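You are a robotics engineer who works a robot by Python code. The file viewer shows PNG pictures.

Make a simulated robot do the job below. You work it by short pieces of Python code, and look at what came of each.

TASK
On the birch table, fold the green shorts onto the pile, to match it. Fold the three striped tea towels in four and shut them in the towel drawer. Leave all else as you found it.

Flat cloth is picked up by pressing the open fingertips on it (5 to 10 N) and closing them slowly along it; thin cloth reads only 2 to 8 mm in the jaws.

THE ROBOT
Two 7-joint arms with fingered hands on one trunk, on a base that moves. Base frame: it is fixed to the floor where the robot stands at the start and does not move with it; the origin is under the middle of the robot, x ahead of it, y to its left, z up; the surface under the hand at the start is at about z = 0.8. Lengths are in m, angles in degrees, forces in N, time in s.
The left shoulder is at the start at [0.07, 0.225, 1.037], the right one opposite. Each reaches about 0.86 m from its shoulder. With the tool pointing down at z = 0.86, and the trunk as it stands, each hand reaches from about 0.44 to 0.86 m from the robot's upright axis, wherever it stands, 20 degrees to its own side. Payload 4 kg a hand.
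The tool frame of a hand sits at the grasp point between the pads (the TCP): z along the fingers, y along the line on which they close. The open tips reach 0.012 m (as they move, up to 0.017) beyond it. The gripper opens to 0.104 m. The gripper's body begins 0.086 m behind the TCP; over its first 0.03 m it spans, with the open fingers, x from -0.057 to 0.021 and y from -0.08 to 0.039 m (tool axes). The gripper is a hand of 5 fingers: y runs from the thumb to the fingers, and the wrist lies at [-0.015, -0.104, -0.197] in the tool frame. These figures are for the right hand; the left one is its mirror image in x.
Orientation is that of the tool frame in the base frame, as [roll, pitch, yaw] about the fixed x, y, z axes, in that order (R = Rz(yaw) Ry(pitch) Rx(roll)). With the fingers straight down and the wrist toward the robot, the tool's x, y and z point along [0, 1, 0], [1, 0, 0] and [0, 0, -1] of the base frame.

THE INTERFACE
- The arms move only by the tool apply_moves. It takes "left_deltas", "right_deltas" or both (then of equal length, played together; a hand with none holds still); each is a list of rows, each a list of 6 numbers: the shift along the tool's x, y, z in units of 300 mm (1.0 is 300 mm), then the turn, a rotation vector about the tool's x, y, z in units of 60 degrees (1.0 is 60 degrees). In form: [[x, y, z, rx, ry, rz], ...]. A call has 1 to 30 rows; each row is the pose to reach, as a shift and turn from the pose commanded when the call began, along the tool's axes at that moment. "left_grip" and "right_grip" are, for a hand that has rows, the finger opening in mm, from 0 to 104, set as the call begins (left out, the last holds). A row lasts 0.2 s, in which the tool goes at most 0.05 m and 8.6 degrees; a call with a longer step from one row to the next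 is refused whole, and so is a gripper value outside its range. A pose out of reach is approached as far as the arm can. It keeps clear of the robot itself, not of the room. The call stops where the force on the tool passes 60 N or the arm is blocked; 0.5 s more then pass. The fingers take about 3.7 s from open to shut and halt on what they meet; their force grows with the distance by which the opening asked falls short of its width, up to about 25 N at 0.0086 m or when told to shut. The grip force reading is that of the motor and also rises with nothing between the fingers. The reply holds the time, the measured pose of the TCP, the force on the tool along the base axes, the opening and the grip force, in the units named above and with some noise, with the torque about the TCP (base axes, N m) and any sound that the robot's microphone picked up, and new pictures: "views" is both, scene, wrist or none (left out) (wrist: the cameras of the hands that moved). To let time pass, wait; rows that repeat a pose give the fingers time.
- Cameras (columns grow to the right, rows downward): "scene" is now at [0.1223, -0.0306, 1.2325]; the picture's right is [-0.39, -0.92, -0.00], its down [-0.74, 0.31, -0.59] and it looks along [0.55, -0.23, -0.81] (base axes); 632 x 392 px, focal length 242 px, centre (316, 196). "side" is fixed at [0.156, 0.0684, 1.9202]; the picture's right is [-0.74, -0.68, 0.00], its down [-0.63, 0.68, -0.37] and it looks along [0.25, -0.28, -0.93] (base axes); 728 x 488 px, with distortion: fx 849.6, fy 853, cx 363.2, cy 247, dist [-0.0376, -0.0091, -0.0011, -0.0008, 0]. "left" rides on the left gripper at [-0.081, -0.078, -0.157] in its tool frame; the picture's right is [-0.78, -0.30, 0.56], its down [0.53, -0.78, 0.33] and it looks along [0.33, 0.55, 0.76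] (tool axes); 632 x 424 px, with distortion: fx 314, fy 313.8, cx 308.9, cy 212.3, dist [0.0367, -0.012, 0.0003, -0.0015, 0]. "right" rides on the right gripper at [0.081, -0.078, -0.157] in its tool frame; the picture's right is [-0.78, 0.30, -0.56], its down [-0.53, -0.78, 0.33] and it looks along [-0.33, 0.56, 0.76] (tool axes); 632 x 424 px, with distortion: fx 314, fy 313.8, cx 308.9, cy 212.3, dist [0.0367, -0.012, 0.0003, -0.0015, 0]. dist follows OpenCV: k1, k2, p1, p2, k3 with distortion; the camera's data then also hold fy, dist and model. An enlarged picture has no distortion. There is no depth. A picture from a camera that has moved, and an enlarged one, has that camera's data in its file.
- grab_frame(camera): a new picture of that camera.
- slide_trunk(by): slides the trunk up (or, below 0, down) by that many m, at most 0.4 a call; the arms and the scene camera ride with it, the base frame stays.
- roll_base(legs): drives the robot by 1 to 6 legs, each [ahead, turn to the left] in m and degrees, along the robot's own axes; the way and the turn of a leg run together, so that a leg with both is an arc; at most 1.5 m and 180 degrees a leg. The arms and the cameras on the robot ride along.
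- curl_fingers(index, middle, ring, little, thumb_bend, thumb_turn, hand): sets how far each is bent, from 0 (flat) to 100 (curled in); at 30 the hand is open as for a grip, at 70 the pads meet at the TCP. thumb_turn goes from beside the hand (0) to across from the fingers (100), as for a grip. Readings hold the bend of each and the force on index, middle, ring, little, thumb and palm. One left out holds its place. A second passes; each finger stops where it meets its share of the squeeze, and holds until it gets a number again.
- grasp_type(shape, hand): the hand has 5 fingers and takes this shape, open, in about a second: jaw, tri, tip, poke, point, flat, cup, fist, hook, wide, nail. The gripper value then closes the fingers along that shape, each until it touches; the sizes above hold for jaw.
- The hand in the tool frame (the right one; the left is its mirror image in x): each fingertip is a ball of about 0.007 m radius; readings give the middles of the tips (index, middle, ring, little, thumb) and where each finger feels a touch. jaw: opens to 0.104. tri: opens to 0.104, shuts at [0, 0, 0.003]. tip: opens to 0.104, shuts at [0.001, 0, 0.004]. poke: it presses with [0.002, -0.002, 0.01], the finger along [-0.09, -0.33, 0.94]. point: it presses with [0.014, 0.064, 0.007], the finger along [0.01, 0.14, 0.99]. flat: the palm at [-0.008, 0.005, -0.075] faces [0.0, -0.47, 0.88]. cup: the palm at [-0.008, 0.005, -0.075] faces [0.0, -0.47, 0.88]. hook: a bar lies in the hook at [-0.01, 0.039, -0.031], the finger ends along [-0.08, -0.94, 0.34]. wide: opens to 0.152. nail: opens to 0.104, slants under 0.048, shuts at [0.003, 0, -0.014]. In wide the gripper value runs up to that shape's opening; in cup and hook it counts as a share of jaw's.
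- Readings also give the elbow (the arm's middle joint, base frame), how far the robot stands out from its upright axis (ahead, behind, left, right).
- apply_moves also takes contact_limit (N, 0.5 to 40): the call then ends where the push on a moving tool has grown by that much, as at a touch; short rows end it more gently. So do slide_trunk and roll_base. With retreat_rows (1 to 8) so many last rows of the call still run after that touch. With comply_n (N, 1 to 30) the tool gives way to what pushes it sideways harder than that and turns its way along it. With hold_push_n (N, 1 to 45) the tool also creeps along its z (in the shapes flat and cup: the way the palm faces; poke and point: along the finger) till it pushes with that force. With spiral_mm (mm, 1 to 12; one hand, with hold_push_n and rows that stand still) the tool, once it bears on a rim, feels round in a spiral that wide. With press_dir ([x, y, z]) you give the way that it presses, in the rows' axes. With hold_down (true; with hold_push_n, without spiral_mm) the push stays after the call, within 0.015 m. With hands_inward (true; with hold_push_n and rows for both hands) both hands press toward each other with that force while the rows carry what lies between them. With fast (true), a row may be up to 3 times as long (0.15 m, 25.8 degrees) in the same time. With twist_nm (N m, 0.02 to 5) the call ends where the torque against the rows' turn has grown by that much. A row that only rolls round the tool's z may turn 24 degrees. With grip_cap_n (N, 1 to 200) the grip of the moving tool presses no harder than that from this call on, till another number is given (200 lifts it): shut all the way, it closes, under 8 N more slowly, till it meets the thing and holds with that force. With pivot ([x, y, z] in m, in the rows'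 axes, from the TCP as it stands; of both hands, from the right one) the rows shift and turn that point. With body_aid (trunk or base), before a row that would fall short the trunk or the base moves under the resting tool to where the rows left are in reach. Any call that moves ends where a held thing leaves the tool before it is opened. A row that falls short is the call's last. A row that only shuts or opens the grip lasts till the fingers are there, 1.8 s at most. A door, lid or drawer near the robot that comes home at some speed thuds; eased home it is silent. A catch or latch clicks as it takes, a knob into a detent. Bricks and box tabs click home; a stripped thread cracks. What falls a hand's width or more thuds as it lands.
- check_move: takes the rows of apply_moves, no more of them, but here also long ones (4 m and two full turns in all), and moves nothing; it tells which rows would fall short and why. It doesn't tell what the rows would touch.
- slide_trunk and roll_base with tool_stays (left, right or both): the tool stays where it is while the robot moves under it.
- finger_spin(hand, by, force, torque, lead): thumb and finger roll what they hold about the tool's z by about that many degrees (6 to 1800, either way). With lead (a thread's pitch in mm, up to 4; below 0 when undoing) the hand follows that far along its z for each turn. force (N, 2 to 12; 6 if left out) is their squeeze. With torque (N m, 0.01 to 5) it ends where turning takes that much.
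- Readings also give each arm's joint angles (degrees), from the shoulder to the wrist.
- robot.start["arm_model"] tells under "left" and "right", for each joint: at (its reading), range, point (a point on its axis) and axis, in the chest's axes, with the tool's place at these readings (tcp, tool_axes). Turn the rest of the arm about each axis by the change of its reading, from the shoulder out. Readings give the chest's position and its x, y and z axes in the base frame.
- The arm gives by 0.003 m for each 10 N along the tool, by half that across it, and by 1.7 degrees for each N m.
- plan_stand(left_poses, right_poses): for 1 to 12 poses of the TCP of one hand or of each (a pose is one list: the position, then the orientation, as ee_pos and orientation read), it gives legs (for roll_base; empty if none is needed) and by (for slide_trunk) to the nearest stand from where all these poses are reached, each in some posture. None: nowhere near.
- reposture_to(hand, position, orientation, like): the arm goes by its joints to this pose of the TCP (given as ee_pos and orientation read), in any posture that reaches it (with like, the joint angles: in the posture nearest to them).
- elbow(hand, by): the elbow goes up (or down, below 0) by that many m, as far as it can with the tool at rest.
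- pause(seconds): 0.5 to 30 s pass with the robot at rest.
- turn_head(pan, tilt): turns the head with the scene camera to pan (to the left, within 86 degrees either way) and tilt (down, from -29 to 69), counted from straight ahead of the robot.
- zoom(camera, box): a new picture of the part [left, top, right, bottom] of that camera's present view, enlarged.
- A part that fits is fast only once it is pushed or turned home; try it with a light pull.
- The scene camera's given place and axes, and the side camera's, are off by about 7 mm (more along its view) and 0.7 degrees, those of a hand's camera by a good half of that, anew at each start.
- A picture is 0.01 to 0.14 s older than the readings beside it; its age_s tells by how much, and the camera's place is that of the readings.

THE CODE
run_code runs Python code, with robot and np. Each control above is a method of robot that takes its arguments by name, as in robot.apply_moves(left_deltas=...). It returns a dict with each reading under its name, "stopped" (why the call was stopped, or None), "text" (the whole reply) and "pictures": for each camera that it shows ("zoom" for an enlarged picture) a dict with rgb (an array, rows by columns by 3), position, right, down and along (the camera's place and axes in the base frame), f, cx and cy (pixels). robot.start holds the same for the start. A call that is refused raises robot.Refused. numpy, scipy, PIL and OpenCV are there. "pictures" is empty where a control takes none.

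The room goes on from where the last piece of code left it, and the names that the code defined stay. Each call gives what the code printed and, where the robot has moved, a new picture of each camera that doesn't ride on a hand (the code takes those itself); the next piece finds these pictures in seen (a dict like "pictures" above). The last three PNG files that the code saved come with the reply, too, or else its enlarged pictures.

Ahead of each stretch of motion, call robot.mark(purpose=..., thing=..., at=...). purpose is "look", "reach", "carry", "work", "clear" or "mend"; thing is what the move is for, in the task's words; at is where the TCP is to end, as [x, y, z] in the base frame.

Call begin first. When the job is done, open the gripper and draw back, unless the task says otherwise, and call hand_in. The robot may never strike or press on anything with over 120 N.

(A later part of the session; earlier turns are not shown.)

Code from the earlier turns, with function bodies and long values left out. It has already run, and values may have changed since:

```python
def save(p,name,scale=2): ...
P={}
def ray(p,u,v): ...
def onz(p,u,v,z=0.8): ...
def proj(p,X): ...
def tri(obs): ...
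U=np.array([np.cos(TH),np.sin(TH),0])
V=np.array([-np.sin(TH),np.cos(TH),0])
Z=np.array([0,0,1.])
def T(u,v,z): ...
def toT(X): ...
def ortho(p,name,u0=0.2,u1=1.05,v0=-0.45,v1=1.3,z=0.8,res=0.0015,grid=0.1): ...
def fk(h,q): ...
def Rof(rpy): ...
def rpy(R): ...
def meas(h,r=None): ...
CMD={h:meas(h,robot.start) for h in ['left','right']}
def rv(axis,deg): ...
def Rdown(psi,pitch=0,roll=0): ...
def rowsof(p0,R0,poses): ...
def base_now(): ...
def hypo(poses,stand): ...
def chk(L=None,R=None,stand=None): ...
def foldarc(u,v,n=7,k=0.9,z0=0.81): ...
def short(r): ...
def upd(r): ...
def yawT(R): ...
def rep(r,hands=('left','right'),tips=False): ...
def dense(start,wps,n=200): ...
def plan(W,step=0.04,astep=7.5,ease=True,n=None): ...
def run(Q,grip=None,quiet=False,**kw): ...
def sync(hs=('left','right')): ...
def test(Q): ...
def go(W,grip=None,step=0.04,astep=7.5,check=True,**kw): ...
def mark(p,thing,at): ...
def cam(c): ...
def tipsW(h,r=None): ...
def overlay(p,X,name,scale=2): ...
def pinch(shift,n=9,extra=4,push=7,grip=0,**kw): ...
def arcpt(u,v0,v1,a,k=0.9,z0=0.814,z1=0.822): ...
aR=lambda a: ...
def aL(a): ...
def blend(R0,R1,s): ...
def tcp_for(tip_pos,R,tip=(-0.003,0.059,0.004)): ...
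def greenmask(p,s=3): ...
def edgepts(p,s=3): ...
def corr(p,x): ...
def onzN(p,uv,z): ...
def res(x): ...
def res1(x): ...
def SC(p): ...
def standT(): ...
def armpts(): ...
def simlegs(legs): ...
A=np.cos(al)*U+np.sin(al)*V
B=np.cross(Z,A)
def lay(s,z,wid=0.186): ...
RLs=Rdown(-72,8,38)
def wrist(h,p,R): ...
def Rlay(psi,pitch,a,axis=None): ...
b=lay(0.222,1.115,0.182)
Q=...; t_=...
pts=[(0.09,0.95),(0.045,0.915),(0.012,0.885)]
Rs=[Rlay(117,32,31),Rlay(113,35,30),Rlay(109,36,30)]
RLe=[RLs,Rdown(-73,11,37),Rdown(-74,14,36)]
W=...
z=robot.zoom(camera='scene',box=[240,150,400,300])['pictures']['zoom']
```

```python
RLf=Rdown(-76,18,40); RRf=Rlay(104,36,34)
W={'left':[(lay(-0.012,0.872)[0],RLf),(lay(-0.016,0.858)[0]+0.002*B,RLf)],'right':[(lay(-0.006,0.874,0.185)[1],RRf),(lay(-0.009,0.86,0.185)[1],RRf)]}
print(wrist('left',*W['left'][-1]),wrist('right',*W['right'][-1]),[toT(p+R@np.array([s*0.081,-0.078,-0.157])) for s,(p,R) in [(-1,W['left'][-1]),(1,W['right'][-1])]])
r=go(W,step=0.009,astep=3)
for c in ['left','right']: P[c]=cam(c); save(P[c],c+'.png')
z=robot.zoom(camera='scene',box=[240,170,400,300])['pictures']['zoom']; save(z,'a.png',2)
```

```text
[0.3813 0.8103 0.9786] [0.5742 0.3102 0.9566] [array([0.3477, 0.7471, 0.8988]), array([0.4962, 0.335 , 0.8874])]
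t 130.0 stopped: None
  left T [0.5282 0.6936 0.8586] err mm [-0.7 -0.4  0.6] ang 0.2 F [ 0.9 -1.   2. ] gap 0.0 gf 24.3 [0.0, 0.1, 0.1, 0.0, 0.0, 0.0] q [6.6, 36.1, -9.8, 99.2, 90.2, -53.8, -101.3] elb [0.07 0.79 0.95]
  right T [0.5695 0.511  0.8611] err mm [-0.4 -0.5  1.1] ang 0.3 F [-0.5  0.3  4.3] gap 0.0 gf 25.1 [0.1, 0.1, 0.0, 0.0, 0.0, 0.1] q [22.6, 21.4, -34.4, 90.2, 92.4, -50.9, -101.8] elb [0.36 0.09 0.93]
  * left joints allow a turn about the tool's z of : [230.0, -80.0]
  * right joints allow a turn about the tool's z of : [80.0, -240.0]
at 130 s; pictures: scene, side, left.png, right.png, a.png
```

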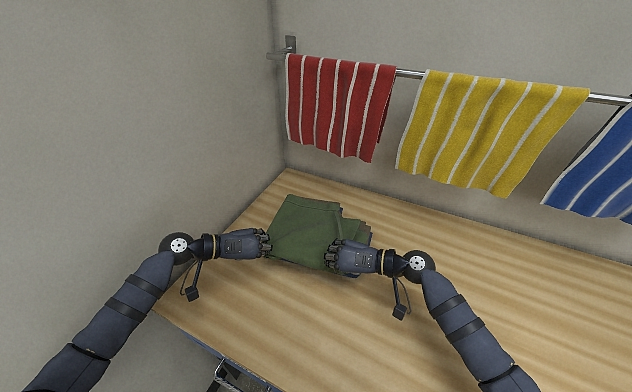

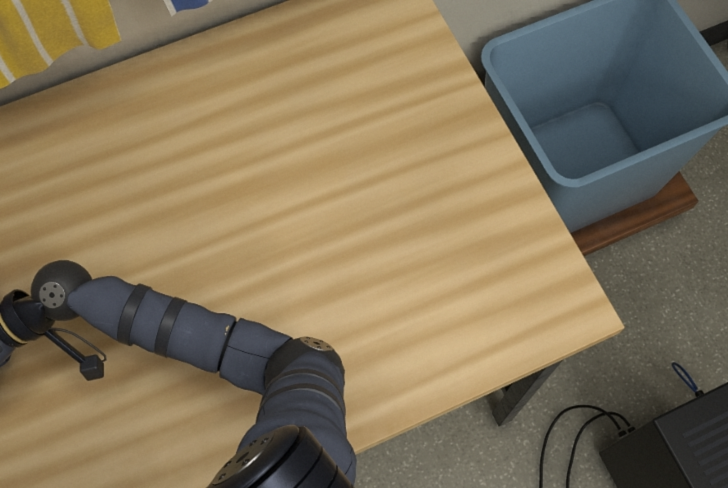

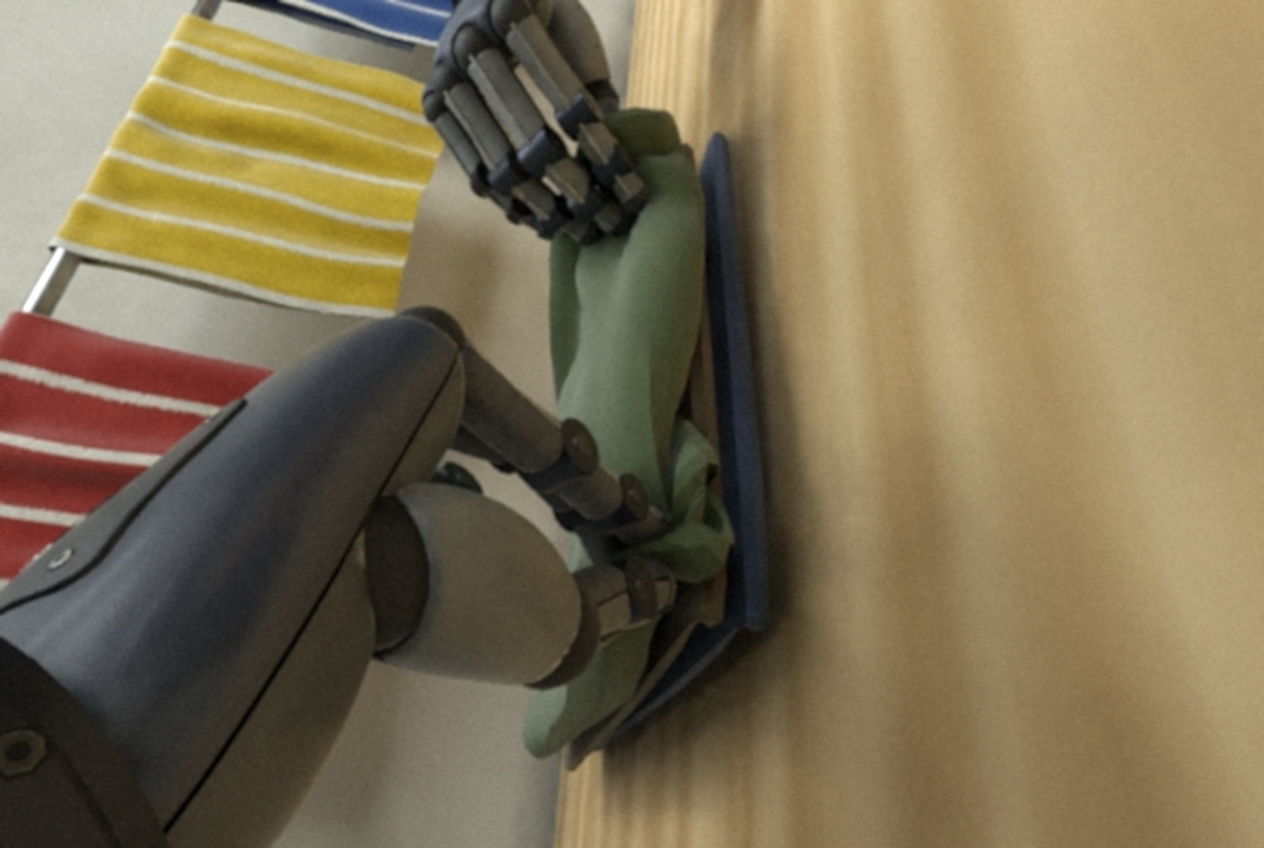

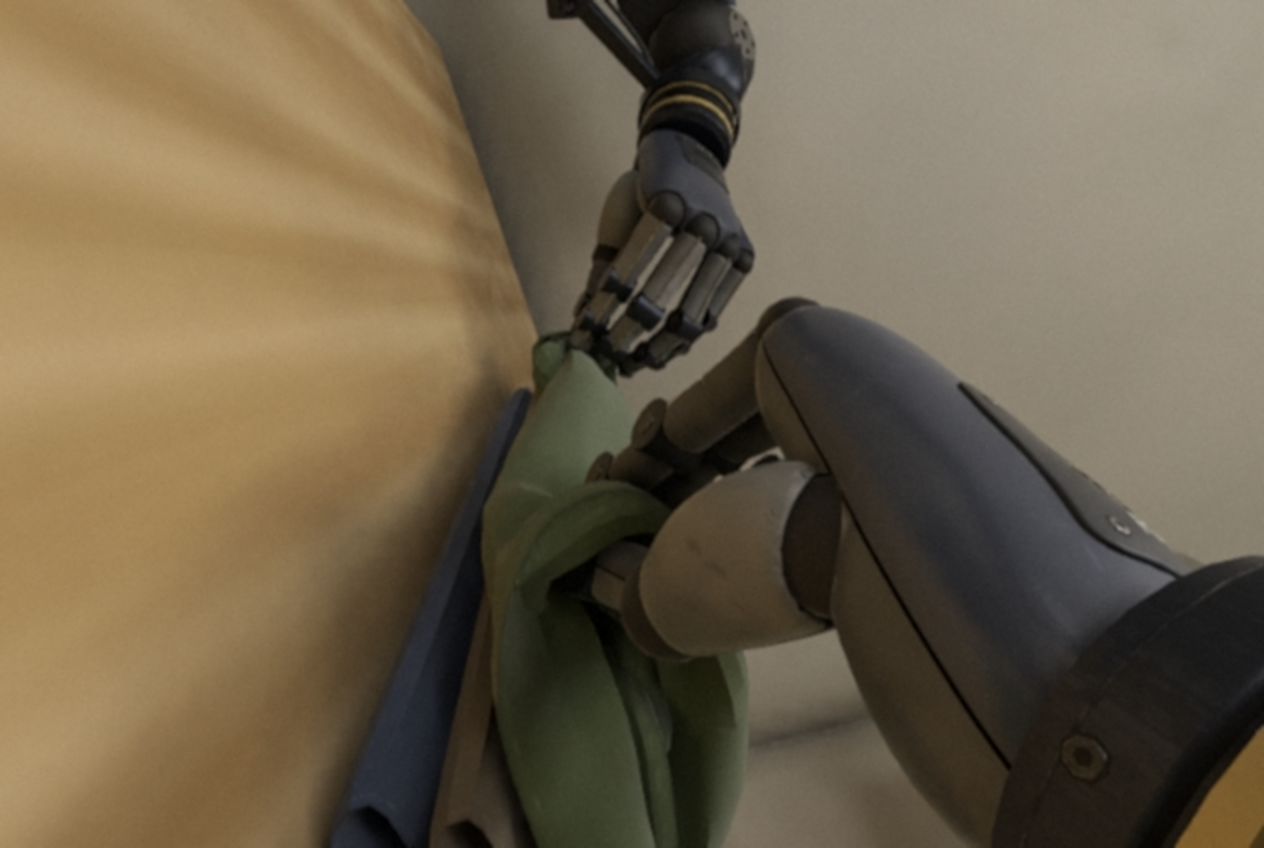

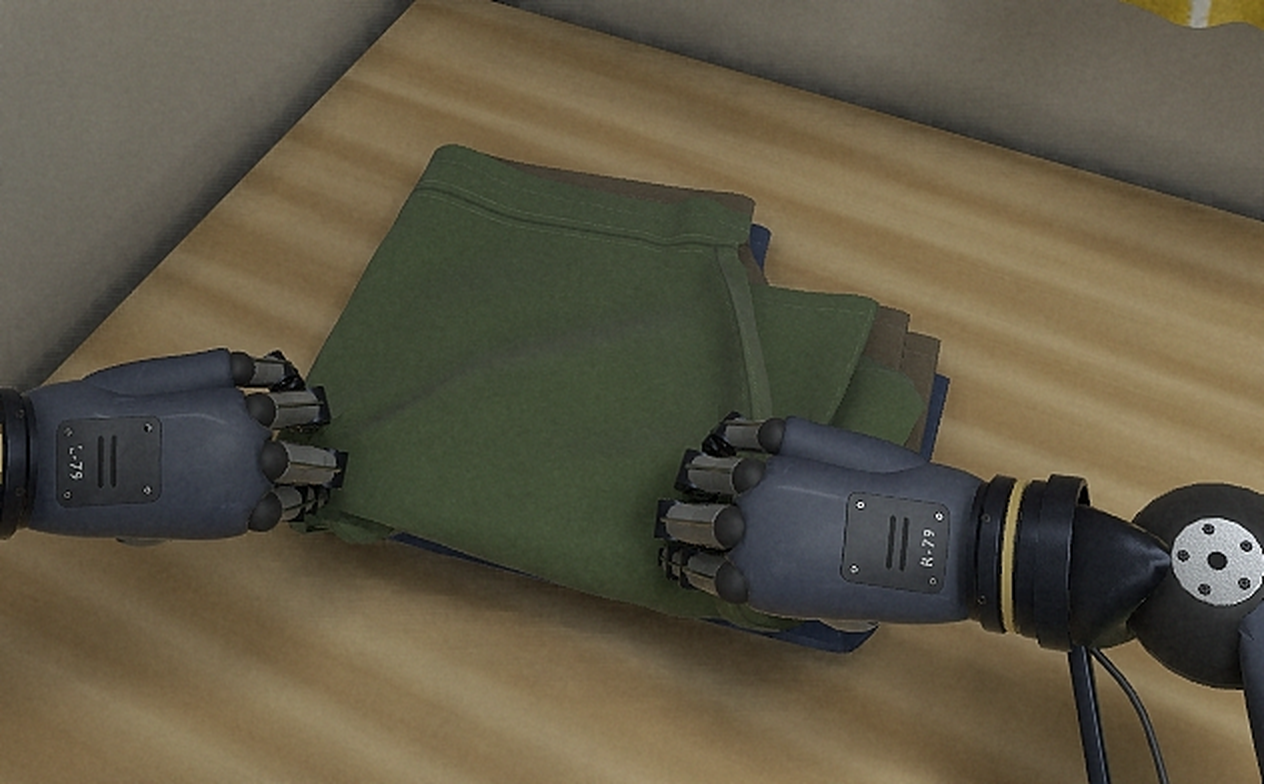

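```python
pl,pr=CMD['left'][0],CMD['right'][0]
mark('clear','the green shorts',pl+0.03*B+0.07*Z)
Q={'left':[(pl+0.001*(i+1)*Z,RLf) for i in range(5)],'right':[(pr+0.0016*(i+1)*Z,RRf) for i in range(5)]}
r=run(Q,{'left':34,'right':34},quiet=True)
RLg=Rdown(-72,4,40)
W={'left':[(pl+0.018*B+0.008*Z-0.006*A,blend(RLf,RLg,0.6)),(pl+0.03*B+0.03*Z-0.01*A,RLg),(pl+0.03*B+0.075*Z-0.01*A,RLg)],
   'right':[(pr-0.05*B+0.013*Z,RRf),(pr-0.095*B+0.03*Z,RRf),(pr-0.115*B+0.075*Z,RRf)]}
print([wrist('left',*w) for w in W['left']])
r=go(W,step=0.014,astep=3)
for c in ['left','right']: P[c]=cam(c); save(P[c],c+'.png')
z=robot.zoom(camera='scene',box=[240,170,400,300])['pictures']['zoom']; save(z,'a.png',2)
```

```text
[array([0.373 , 0.8023, 1.0072]), array([0.3686, 0.7955, 1.0409]), array([0.3686, 0.7955, 1.0859])]
t 135.7 stopped: None
  left T [0.5139 0.7213 0.9331] err mm [ 0.3 -0.4  0.1] ang 0.1 F [ 0.2  0.4 -2.8] gap 0.0339 gf 0.1 [0.0, 0.0, 0.0, 0.1, 0.1, 0.1] q [11.5, 46.1, -10.4, 114.4, 73.5, -58.9, -76.9] elb [0.07 0.83 0.99]
  right T [0.5905 0.3985 0.935 ] err mm [-0.3  0.1  0. ] ang 0.2 F [ 0.4  0.9 -0.1] gap 0.0352 gf 0.1 [0.0, 0.1, 0.0, 0.1, 0.0, 0.0] q [21.1, 36.9, -23.8, 101.2, 103.7, -58.9, -97.6] elb [0.36 0.   0.97]
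  * left joints allow a turn about the tool's z of : [210.0, -80.0]
  * right joints allow a turn about the tool's z of : [100.0, -230.0]
at 136 s; pictures: scene, side, left.png, right.png, a.png
```

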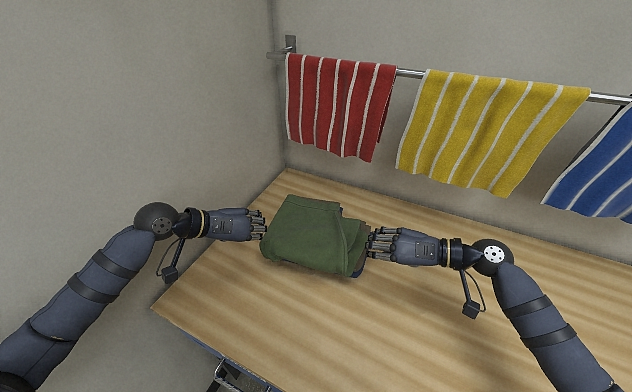

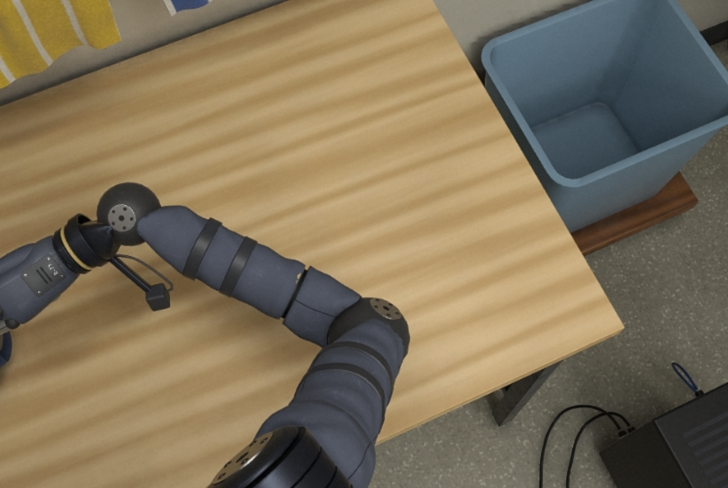

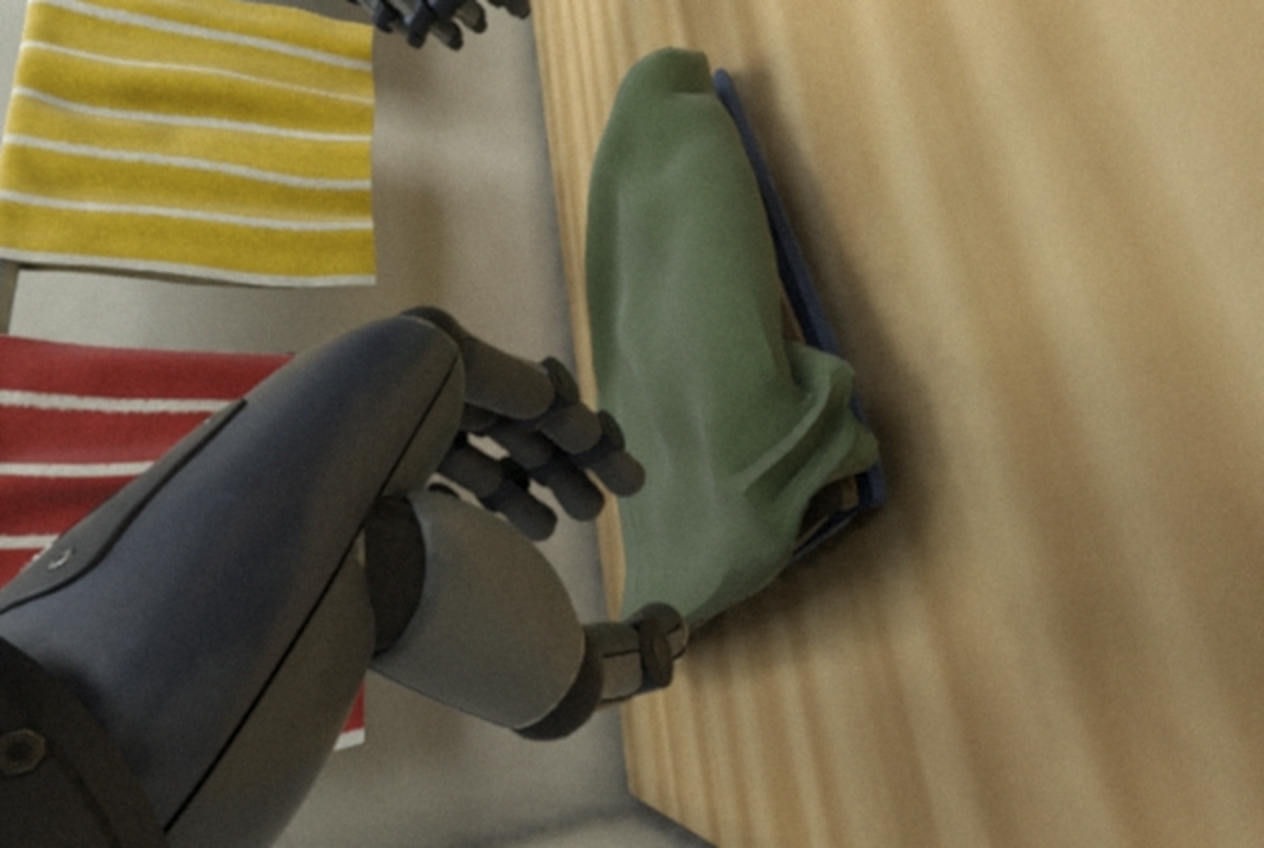

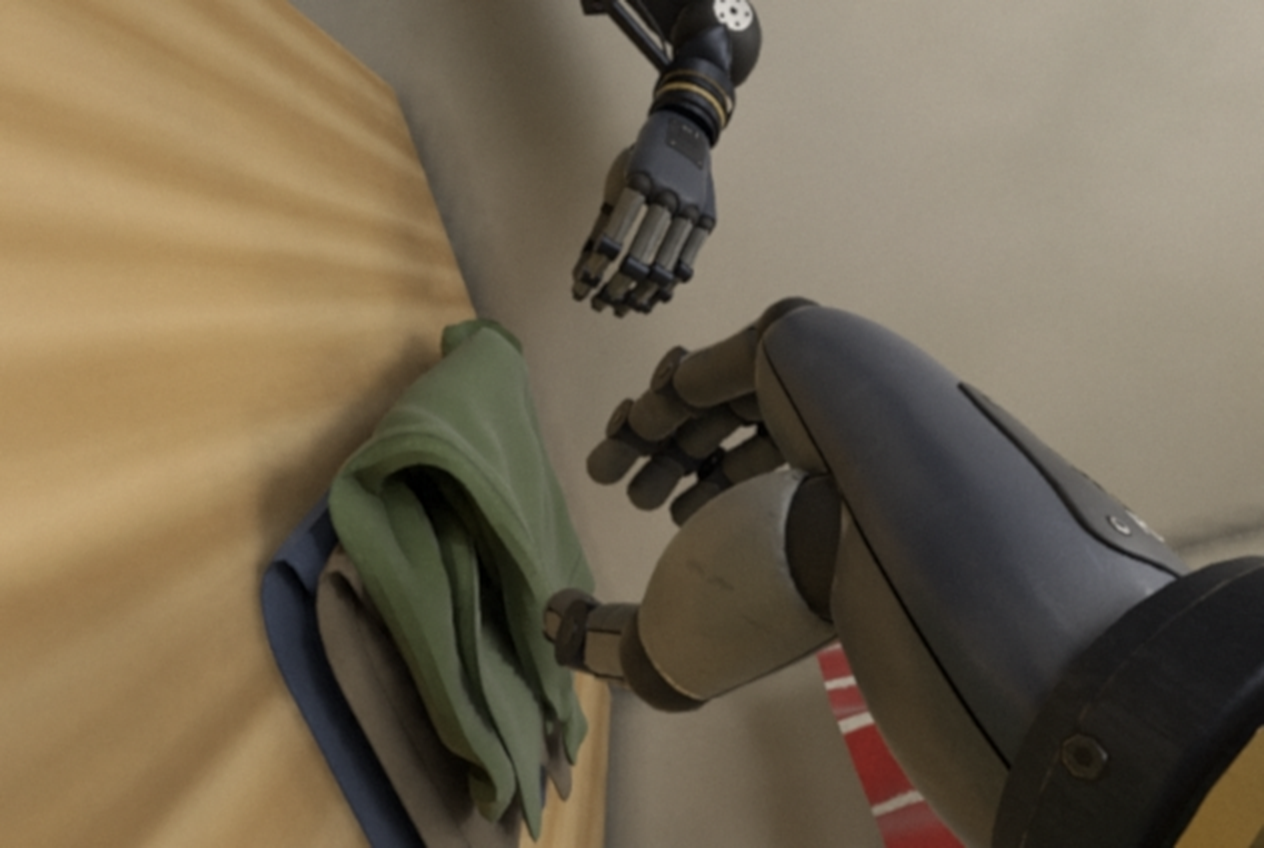

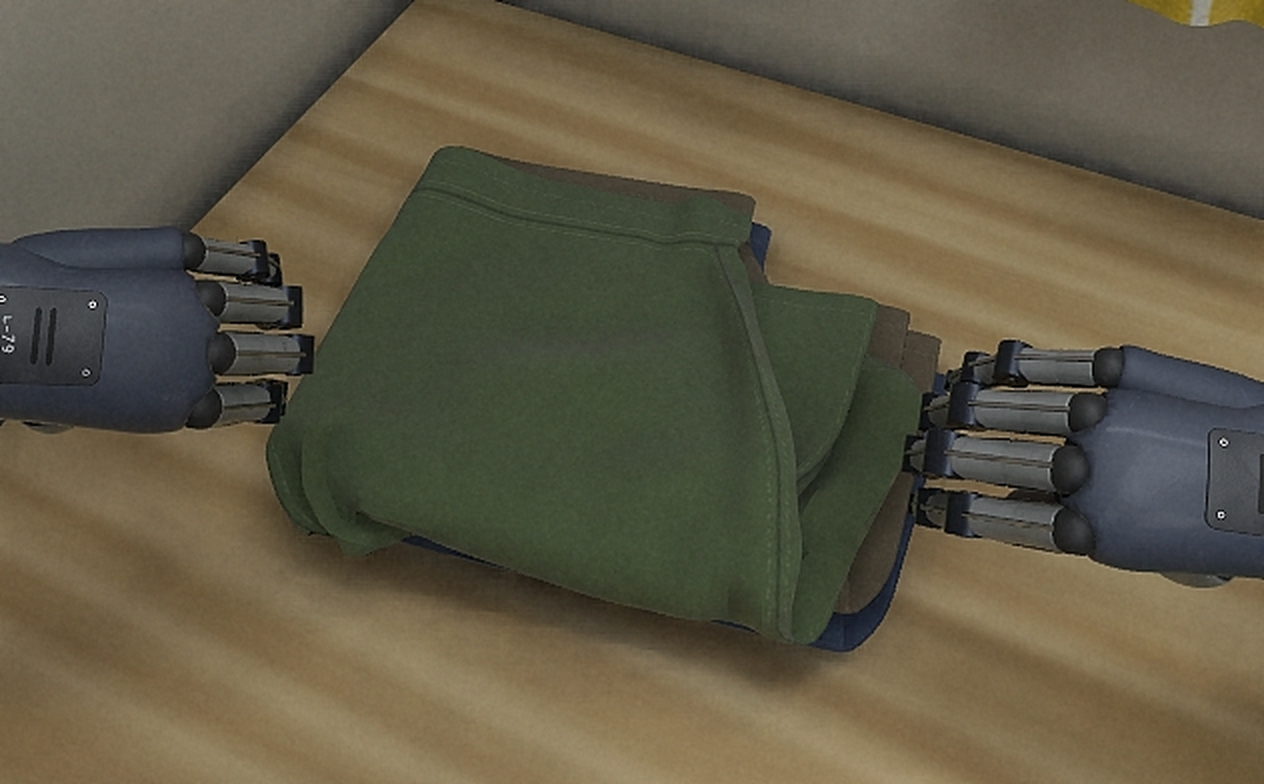

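```python
zs=SC(z); l,rr=P['left'],P['right']; P['l7'],P['r7'],P['s7']=l,rr,seen['scene']
for k,o in {'greenhem':[(zs,878/2,303/2),(rr,535/2,840/2)],'greenwaistR':[(zs,748/2,243/2),(rr,570/2,762/2)],'foldR top':[(zs,785/2,570/2),(rr,420/2,445/2)],'foldR front':[(zs,800/2,640/2),(rr,335/2,490/2),(l,690/2,52/2)],'leftbump':[(zs,346/2,553/2),(l,850/2,368/2),(rr,445/2,330/2)],'blue':[(zs,852/2,650/2),(l,722/2,70/2),(rr,266/2,580/2)]}.items():
    X,e=tri(o); print(k,toT(X),np.round(e,3))
ortho(zs,'a.png',u0=0.45,u1=0.9,v0=0.35,v1=0.85,z=0.85,res=0.0006,grid=0.05)
z2=robot.zoom(camera='scene',box=[270,100,430,190])['pictures']['zoom']; P['zr3']=z2; save(z2,'b.png',2)
z3=robot.zoom(camera='left',box=[0,100,240,400])['pictures']['zoom']; P['zl3']=z3; save(z3,'c.png',2)
```

```text
greenhem [0.7699 0.4858 0.8347] [0.001 0.001]
greenwaistR [0.7914 0.5664 0.8341] [0.006 0.006]
foldR top [0.5622 0.4723 0.8632] [0.006 0.006]
foldR front [0.5594 0.4547 0.8331] [0.005 0.004 0.004]
leftbump [0.5138 0.6666 0.8297] [0.003 0.002 0.002]
blue [0.5815 0.4361 0.8021] [0.002 0.002 0.002]
at 136 s; pictures: a.png, b.png, c.png
```

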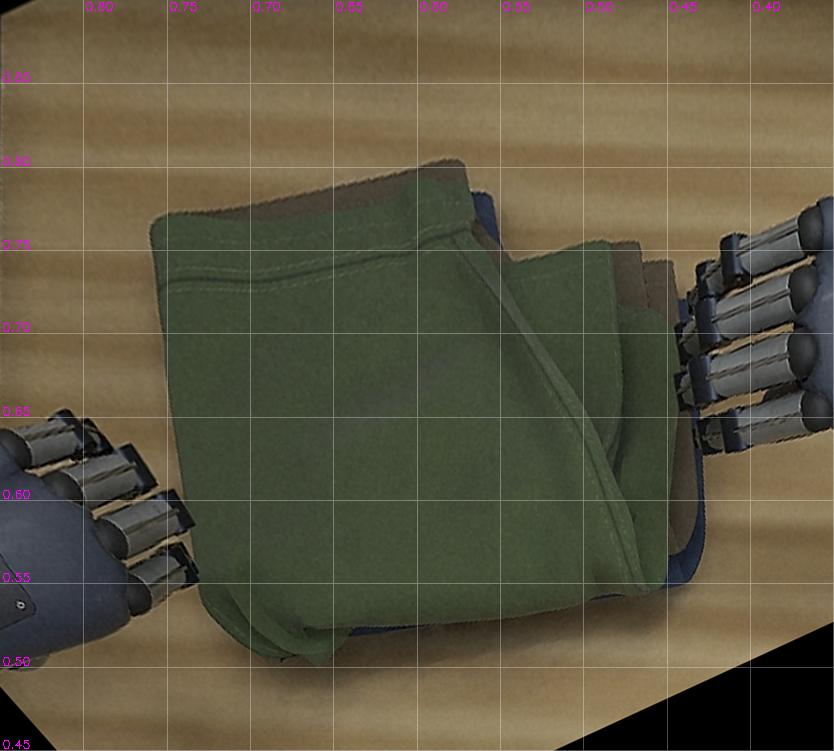

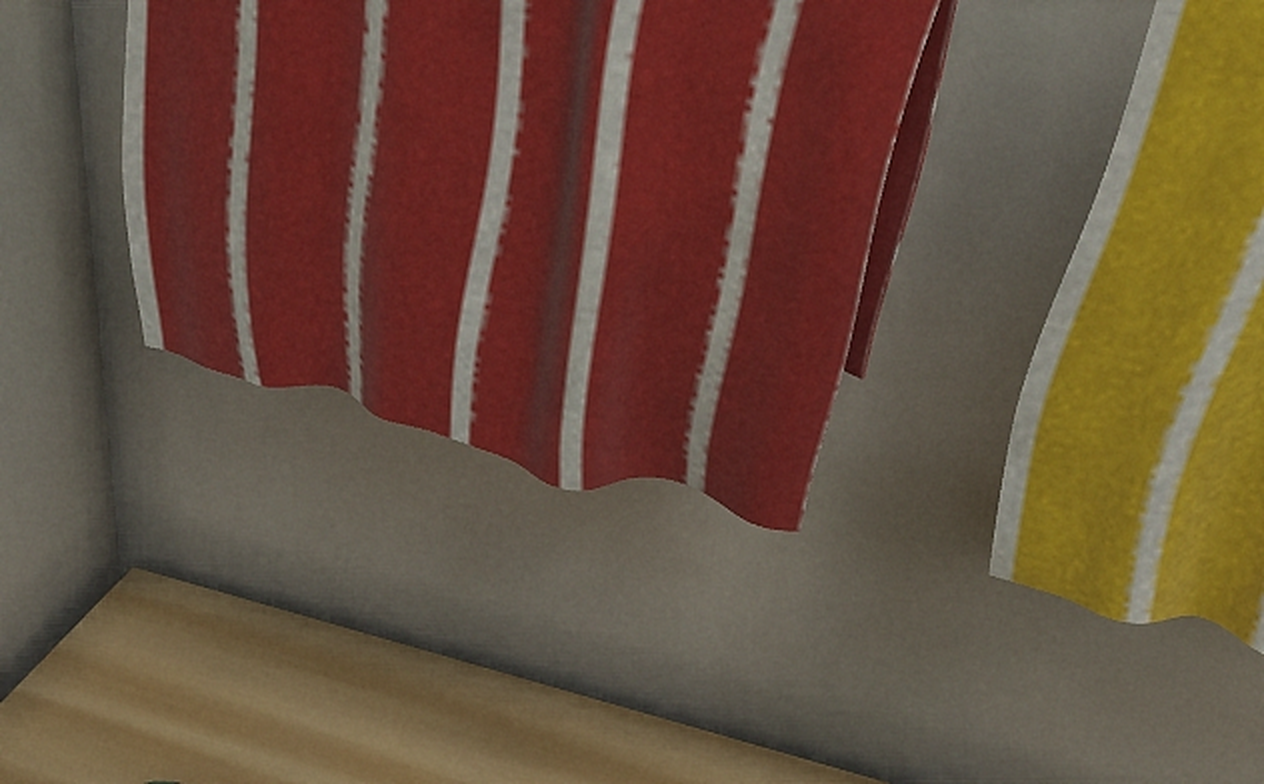

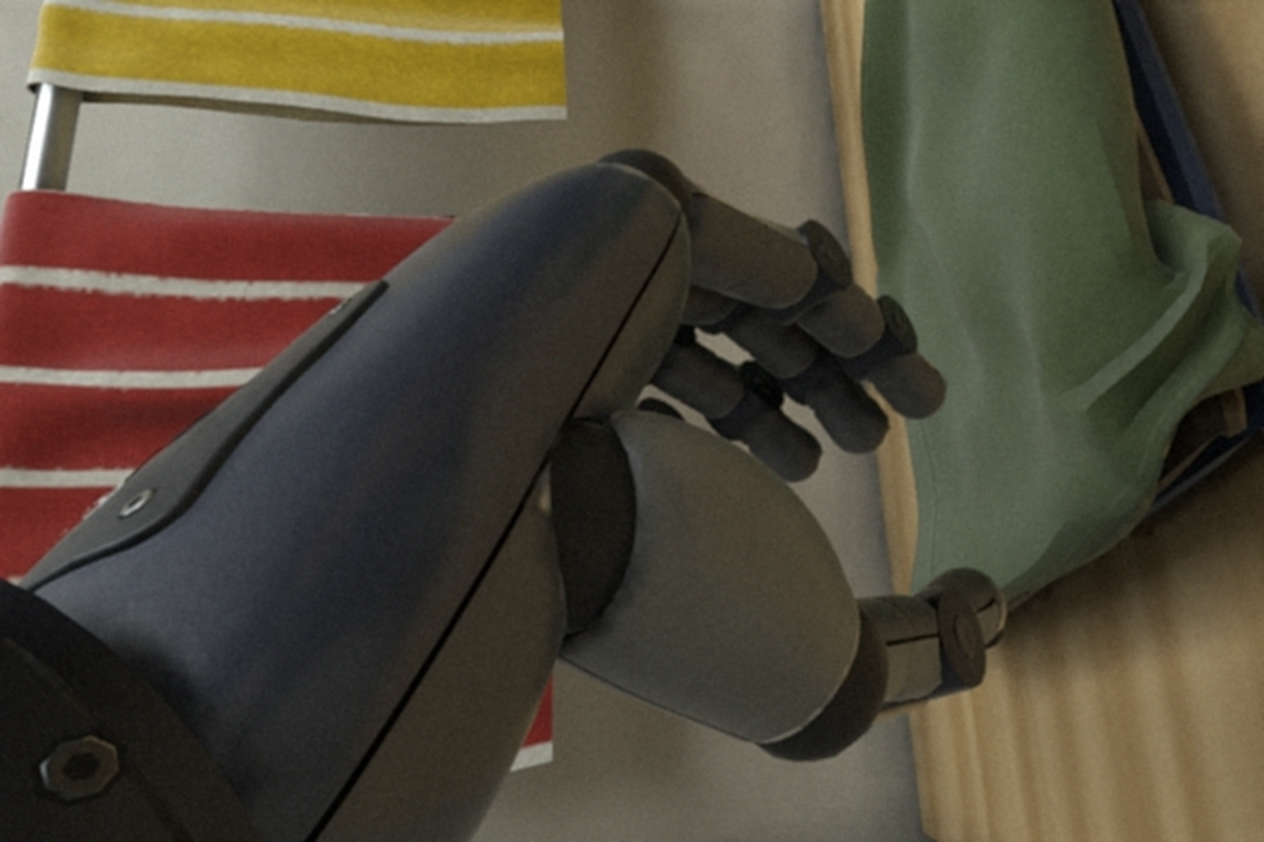

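```python
RLp=Rdown(-76,0,12); RRp=Rdown(95,0,-12)
pl=lay(0.012,0.86)[0]-0.022*B; pr=lay(0.012,0.86)[0]-0.178*B
mark('work','the green shorts',pl-0.015*Z)
r=go({'left':[(pl+0.045*Z+0.008*B,blend(RLg,RLp,0.85)),(pl,RLp)],'right':[(pr+0.05*Z-0.015*B,blend(RRf,RRp,0.85)),(pr,RRp)]},grip={'left':62,'right':62},step=0.02,astep=6,quiet=True)
r=run({h:[CMD[h]]*10 for h in CMD},hold_push_n=6)
z=robot.zoom(camera='scene',box=[240,170,400,300])['pictures']['zoom']; save(z,'a.png',2)
s6=SC(P['zr3'])
for k,o in {'redBL':[(s6,145/2,345/2),(P['zl3'],551/2,761/2),(SC(P['s2']),62,222)],'redBR':[(s6,798/2,530/2),(SC(P['s2']),158,228),(SC(P['s0']),126,17)],'redbackBR':[(s6,863/2,378/2),(SC(P['s2']),160.5,205.5),(SC(P['s1']),405.5,129.5)],'yelBL':[(s6,990/2,574/2),(P['zl3'],567/2,120/2),(SC(P['s2']),181,227)]}.items():
    X,e=tri(o); print(k,toT(X),np.round(e,3))
```

```text
t 140.8 stopped: None
  left T [0.5616 0.675  0.8547] err mm [ 0.8 -0.5 -5.3] ang 0.2 F [-1.7 -0.8  3.8] gap 0.0621 gf 0.1 [0.0, 0.0, 0.0, 0.0, 0.0, 0.1] q [36.1, 31.7, -30.6, 84.9, 73.8, -79.1, -71.9] elb [0.21 0.8  0.99]
  right T [0.5909 0.5227 0.8523] err mm [ 1.6  0.6 -7.7] ang 0.5 F [-1.8 -0.7  4.1] gap 0.0634 gf 0.1 [0.1, 0.0, 0.0, 0.0, 0.0, 0.0] q [42.5, 16.2, -51.5, 88.6, 51.9, -66.1, -34.0] elb [0.44 0.14 0.99]
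  * left_mean force : [-1.31, -0.02, 3.22]
  * right_mean force : [-1.25, 0.14, 2.23]
  * left joints allow a turn about the tool's z of : [130.0, -130.0]
  * right joints allow a turn about the tool's z of : [90.0, -150.0]
redBL [0.8447 0.789  1.0246] [0.002 0.001 0.001]
redBR [0.8503 0.5019 1.0088] [0.001 0.003 0.002]
redbackBR [0.8616 0.4897 1.0749] [0.001 0.002 0.002]
yelBL [0.847  0.4275 1.0112] [0.002 0.002 0.001]
at 141 s; pictures: scene, side, a.png
```

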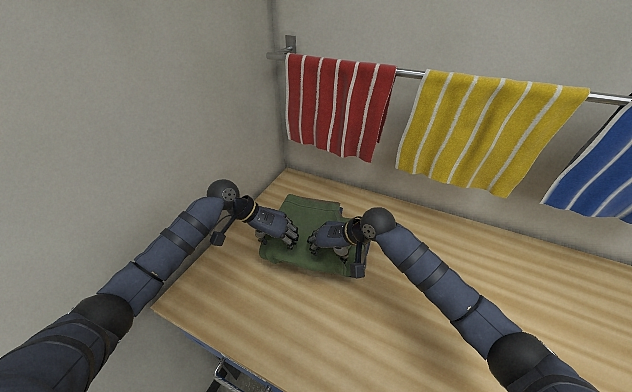

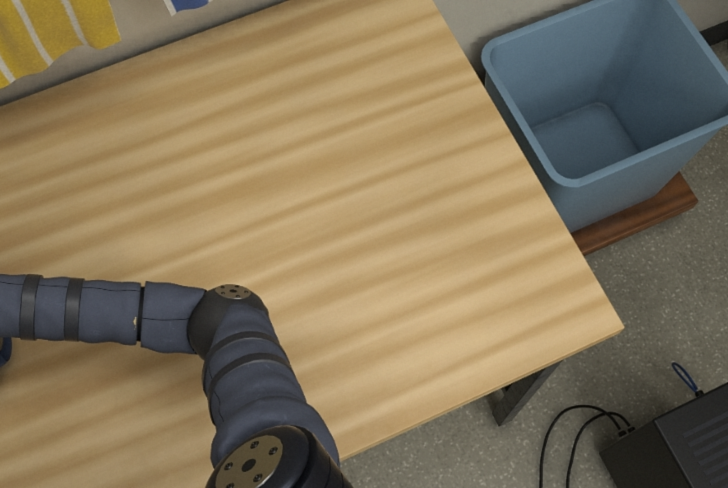

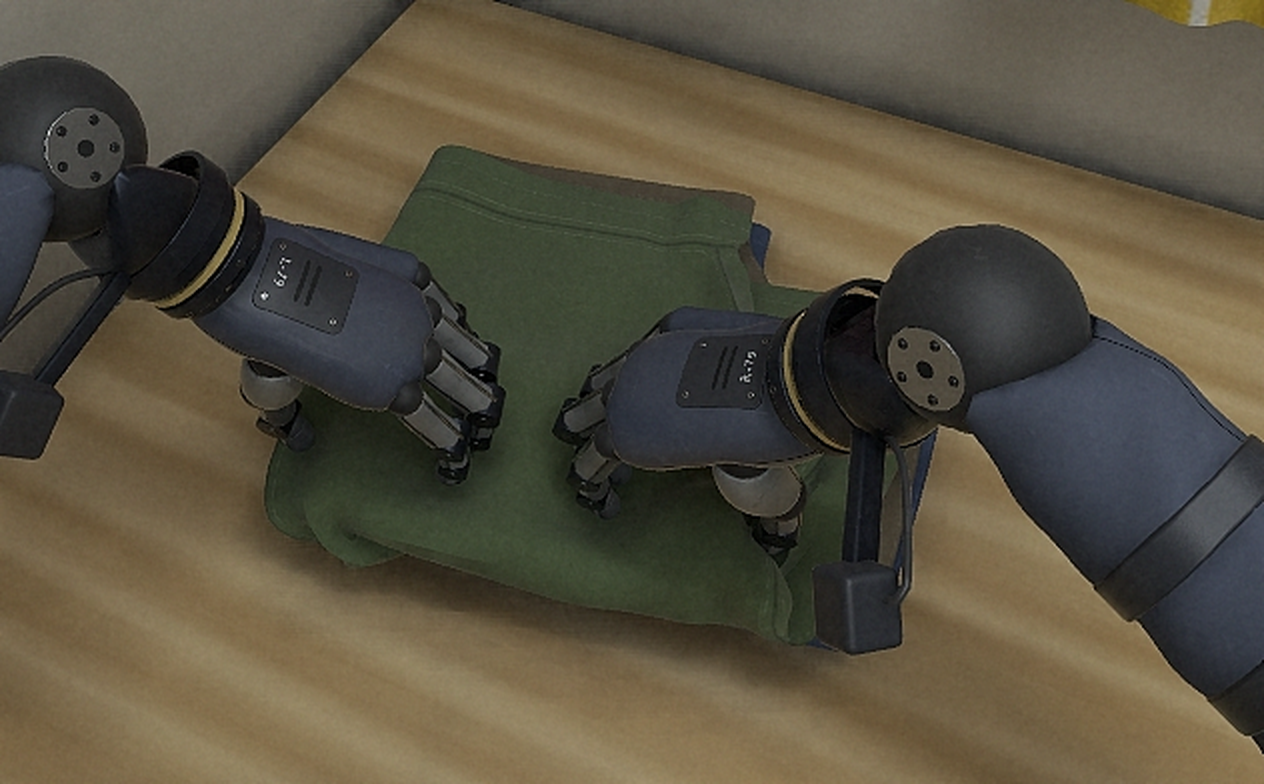

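```python
def WR(h): return np.array([0.015 if h=='left' else -0.015,-0.104,-0.197])
def Rshake(h,yaw=45,down=0,f=0):
    """handshake pose, fingers turned inward by yaw; then tipped forward-down by 'down'; whole turned by f to the left"""
    s=1 if h=='right' else -1; c,sn=np.cos(np.radians(yaw)),np.sin(np.radians(yaw))
    z=c*U+s*sn*V; y=sn*U-s*c*V; x=np.cross(y,z)
    return rv(Z,f)@rv(V,down)@np.stack([x,y,z],1)
def viawrist(h,a,b,n=4,lift=0):
    (p0,R0),(p1,R1)=a,b; w0=p0+R0@WR(h); w1=p1+R1@WR(h); out=[]
    for i in range(1,n+1):
        s=i/n; R=blend(R0,R1,s); out.append((w0+(w1-w0)*s-R@WR(h)+lift*np.sin(np.pi*s)*Z,R))
    return out
def body(h,p,R):
    s=1 if h=='right' else -1
    return {k:np.round(toT(p+R@np.array([s*a[0],a[1],a[2]])),2) for k,a in dict(tcp=(0,0,0),wr=(-0.015,-0.104,-0.197),cam=(0.081,-0.078,-0.157),kn=(-0.02,0.05,-0.06)).items()}
GL=T(0.845,0.764,1.046); GR=T(0.850,0.527,1.032)
RL=Rshake('left',42); RR=Rshake('right',45)
upL=(CMD['left'][0]+0.06*Z,CMD['left'][1]); upR=(CMD['right'][0]+0.06*Z-0.01*V,CMD['right'][1])
preL=(GL-0.07*U+0.012*V,RL); preR=(GR-0.07*U-0.02*V,RR)
W={'left':[upL]+viawrist('left',upL,preL,5),'right':[upR]+viawrist('right',upR,preR,5)}
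for h in W:
    for p,R in W[h]: print(h,body(h,p,R))
Q=plan(W,step=0.04,astep=8); print(len(Q['left']),test(Q))
print(short(chk([preL,(GL,RL)],[preR,(GR,RR)])))
```

```text
left {'tcp': array([0.56, 0.68, 0.91]), 'wr': array([0.51, 0.77, 1.11]), 'cam': array([0.43, 0.72, 1.05]), 'kn': array([0.58, 0.63, 0.98])}
left {'tcp': array([0.59, 0.63, 0.94]), 'wr': array([0.52, 0.78, 1.09]), 'cam': array([0.46, 0.7 , 1.07]), 'kn': array([0.62, 0.62, 1.01])}
left {'tcp': array([0.64, 0.62, 0.98]), 'wr': array([0.53, 0.79, 1.08]), 'cam': array([0.5 , 0.69, 1.1 ]), 'kn': array([0.67, 0.65, 1.05])}
left {'tcp': array([0.69, 0.64, 1.02]), 'wr': array([0.54, 0.81, 1.06]), 'cam': array([0.54, 0.72, 1.12]), 'kn': array([0.72, 0.71, 1.06])}
left {'tcp': array([0.74, 0.7 , 1.05]), 'wr': array([0.55, 0.82, 1.05]), 'cam': array([0.58, 0.76, 1.13]), 'kn': array([0.75, 0.78, 1.06])}
left {'tcp': array([0.77, 0.78, 1.05]), 'wr': array([0.56, 0.83, 1.03]), 'cam': array([0.61, 0.82, 1.13]), 'kn': array([0.76, 0.85, 1.03])}
right {'tcp': array([0.59, 0.51, 0.91]), 'wr': array([0.57, 0.41, 1.1 ]), 'cam': array([0.49, 0.42, 1.05]), 'kn': array([0.59, 0.56, 0.97])}
right {'tcp': array([0.6 , 0.58, 0.94]), 'wr': array([0.57, 0.41, 1.09]), 'cam': array([0.49, 0.48, 1.06]), 'kn': array([0.63, 0.6 , 1.02])}
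right {'tcp': array([0.64, 0.61, 0.99]), 'wr': array([0.57, 0.42, 1.07]), 'cam': array([0.51, 0.51, 1.09]), 'kn': array([0.68, 0.59, 1.05])}
right {'tcp': array([0.69, 0.61, 1.03]), 'wr': array([0.57, 0.43, 1.05]), 'cam': array([0.55, 0.51, 1.11]), 'kn': array([0.73, 0.55, 1.07])}
right {'tcp': array([0.75, 0.57, 1.05]), 'wr': array([0.57, 0.43, 1.03]), 'cam': array([0.59, 0.49, 1.12]), 'kn': array([0.76, 0.49, 1.06])}
right {'tcp': array([0.78, 0.51, 1.03]), 'wr': array([0.57, 0.44, 1.02]), 'cam': array([0.61, 0.45, 1.11]), 'kn': array([0.77, 0.43, 1.01])}
23 {'right': "row 19 (row 19: the arm would meet the robot's body; short by 0.007 m and 3.0 degrees; another posture of the arm reaches the last pose; with body_aid the robot looks for a place from which the rows are in reach)"}
{'right': "row 1 (row 1: the arm would meet the robot's body; short by 0.055 m and 32.0 degrees; another posture of the arm reaches the last pose; with body_aid "}
at 141 s; pictures: scene, side
```

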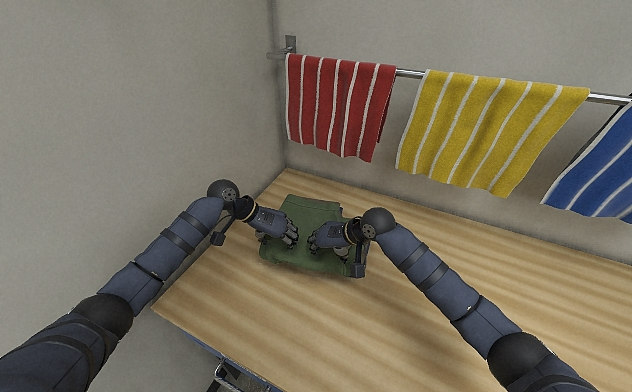

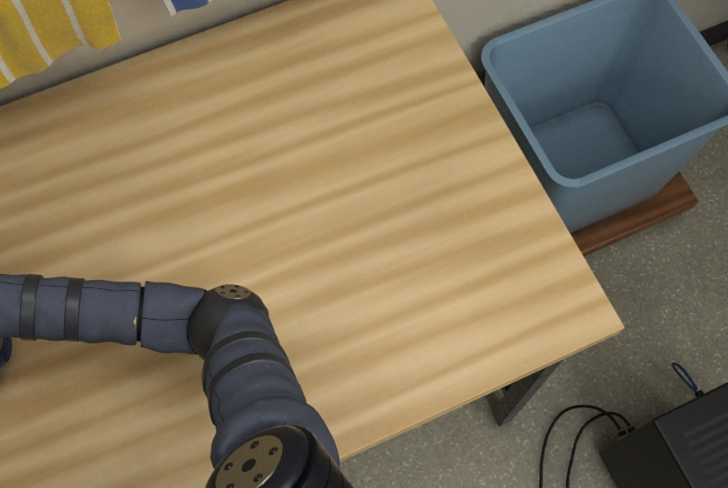

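```python
RL=Rshake('left',40); RR=Rshake('right',45)
preL=(GL-0.065*U+0.006*V,RL); preR=(GR-0.065*U-0.02*V,RR)
upR=(CMD['right'][0]+0.06*Z-0.025*V,CMD['right'][1])
wl=viawrist('left',upL,preL,5); wr=viawrist('right',upR,preR,5)
wr=[(p-d*V,R) for (p,R),d in zip(wr,[0.11,0.15,0.13,0.07,0])]
wl=[(p-d*V,R) for (p,R),d in zip(wl,[0.0,0.005,0.01,0.01,0])]
W={'left':[upL]+wl,'right':[upR]+wr}
Q=plan(W,step=0.04,astep=8); print(len(Q['left']),test(Q))
Q2={'left':Q['left']+[(GL,RL)],'right':Q['right']+[(GR,RR)]}; print(test(Q2))
print(min(np.linalg.norm(a[0]-b[0]) for a,b in zip(Q['left'],Q['right'])),max(wrist('left',*a)[1] for a in Q['left']))
```

```text
23 {'right': "row 20 (row 20: the arm would meet the robot's body; short by 0.01 m and 8.0 degrees; another posture of the arm reaches the last pose; with body_aid the robot looks for a place from which the rows are in reach)"}
{'right': "row 20 (row 20: the arm would meet the robot's body; short by 0.01 m and 8.0 degrees; another posture of the arm reaches the last pose; with body_aid the robot looks for a place from which the rows are in reach)"}
0.15482488192864136 0.8169605370238746
at 141 s; pictures: scene, side
```

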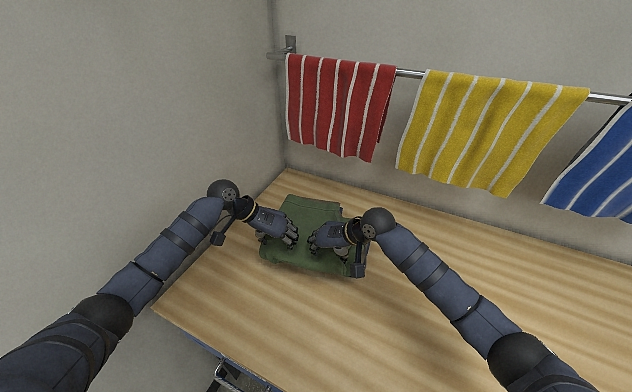

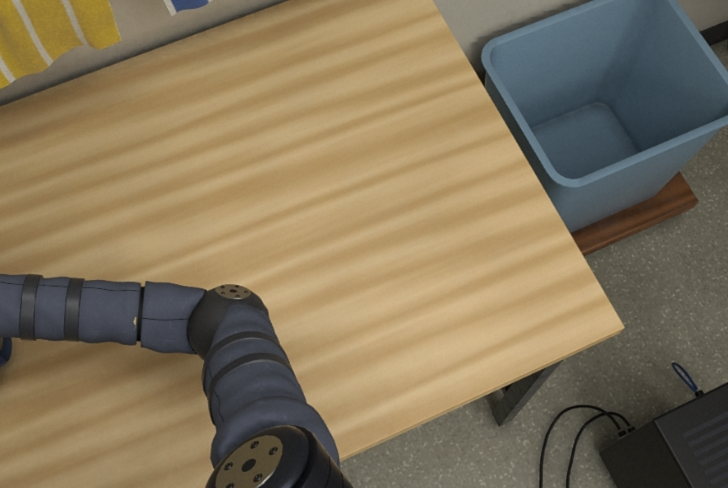

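```python
def Wp(h,w,R): return (w-R@WR(h),R)
RmR=Rdown(5,15); RmL=Rdown(-10,15)
wl=[upL]+viawrist('left',upL,Wp('left',T(0.535,0.775,1.09),RmL),2)+viawrist('left',Wp('left',T(0.535,0.775,1.09),RmL),preL,3)
wr=[upR]+viawrist('right',upR,Wp('right',T(0.56,0.38,1.09),RmR),2)+viawrist('right',Wp('right',T(0.56,0.38,1.09),RmR),preR,3)
W={'left':wl,'right':wr}
for h in W:
    for p,R in W[h]: print(h,body(h,p,R))
Q=plan(W,step=0.04,astep=8); t_=test(Q); print(len(Q['left']),t_)
Q2={'left':Q['left']+[(GL,RL)],'right':Q['right']+[(GR,RR)]}; print(test(Q2))
print(min(np.linalg.norm(a[0]-b[0]) for a,b in zip(Q['left'],Q['right'])),max(wrist('left',*a)[1] for a in Q['left']))
if not t_:
    mark('reach','the red striped tea towel',GL)
    r=run(Q,{'left':56,'right':56})
    for c in ['left','right']: P[c]=cam(c); save(P[c],c+'.png')
    z=robot.zoom(camera='scene',box=[240,120,400,300])['pictures']['zoom']; save(z,'a.png',2)
```

```text
left {'tcp': array([0.56, 0.68, 0.91]), 'wr': array([0.51, 0.77, 1.11]), 'cam': array([0.43, 0.72, 1.05]), 'kn': array([0.58, 0.63, 0.98])}
left {'tcp': array([0.63, 0.69, 0.92]), 'wr': array([0.52, 0.77, 1.1 ]), 'cam': array([0.49, 0.68, 1.05]), 'kn': array([0.67, 0.67, 0.99])}
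left {'tcp': array([0.68, 0.73, 0.93]), 'wr': array([0.54, 0.78, 1.09]), 'cam': array([0.55, 0.67, 1.06]), 'kn': array([0.72, 0.75, 1.  ])}
left {'tcp': array([0.72, 0.71, 0.96]), 'wr': array([0.54, 0.79, 1.07]), 'cam': array([0.58, 0.69, 1.09]), 'kn': array([0.74, 0.76, 1.01])}
left {'tcp': array([0.76, 0.72, 1.01]), 'wr': array([0.55, 0.8 , 1.05]), 'cam': array([0.6 , 0.74, 1.12]), 'kn': array([0.76, 0.8 , 1.03])}
left {'tcp': array([0.78, 0.77, 1.05]), 'wr': array([0.56, 0.82, 1.03]), 'cam': array([0.61, 0.81, 1.13]), 'kn': array([0.77, 0.85, 1.03])}
right {'tcp': array([0.59, 0.5 , 0.91]), 'wr': array([0.57, 0.39, 1.1 ]), 'cam': array([0.49, 0.41, 1.05]), 'kn': array([0.59, 0.55, 0.97])}
right {'tcp': array([0.67, 0.48, 0.92]), 'wr': array([0.57, 0.39, 1.1 ]), 'cam': array([0.52, 0.47, 1.05]), 'kn': array([0.7 , 0.5 , 0.99])}
right {'tcp': array([0.71, 0.41, 0.93]), 'wr': array([0.56, 0.38, 1.09]), 'cam': array([0.59, 0.48, 1.06]), 'kn': array([0.74, 0.39, 1.  ])}
right {'tcp': array([0.74, 0.48, 0.95]), 'wr': array([0.56, 0.4 , 1.07]), 'cam': array([0.61, 0.5 , 1.09]), 'kn': array([0.76, 0.42, 1.  ])}
right {'tcp': array([0.77, 0.51, 0.99]), 'wr': array([0.57, 0.42, 1.04]), 'cam': array([0.62, 0.48, 1.11]), 'kn': array([0.77, 0.43, 1.01])}
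right {'tcp': array([0.78, 0.51, 1.03]), 'wr': array([0.57, 0.44, 1.02]), 'cam': array([0.62, 0.45, 1.11]), 'kn': array([0.78, 0.43, 1.01])}
27 {}
{}
0.16329861588362804 0.8169605370238748
t 141.8 stopped: stopped in row 3 (left hand): the held thing left the tool; the commanded pose is now the measured one
  left T [0.5644 0.6757 0.9148] err mm [-215.6  -94.3 -131.2] ang 143.8 F [-0.8  0.3  0.1] gap 0.0528 gf 0.0 [0.0, 0.1, 0.1, 0.0, 0.1, 0.0] q [39.7, 33.1, -28.6, 90.4, 74.7, -83.1, -62.5] elb [0.22 0.81 1.01]
  right T [0.5953 0.4954 0.9125] err mm [-189.7  -11.6 -119.5] ang 151.0 F [-1.5  0.5 -1. ] gap 0.0528 gf 0.1 [0.0, 0.0, 0.0, 0.0, 0.0, 0.0] q [44.5, 20.4, -47.6, 98.4, 52.0, -72.9, -24.8] elb [0.45 0.12 1.  ]
  * left joints allow a turn about the tool's z of : [140.0, -170.0]
  * right joints allow a turn about the tool's z of : [110.0, -160.0]
  * stopped in row 3 (left hand) : the held thing left the tool; the commanded pose is now the measured one
at 142 s; pictures: scene, side, left.png, right.png, a.png
```

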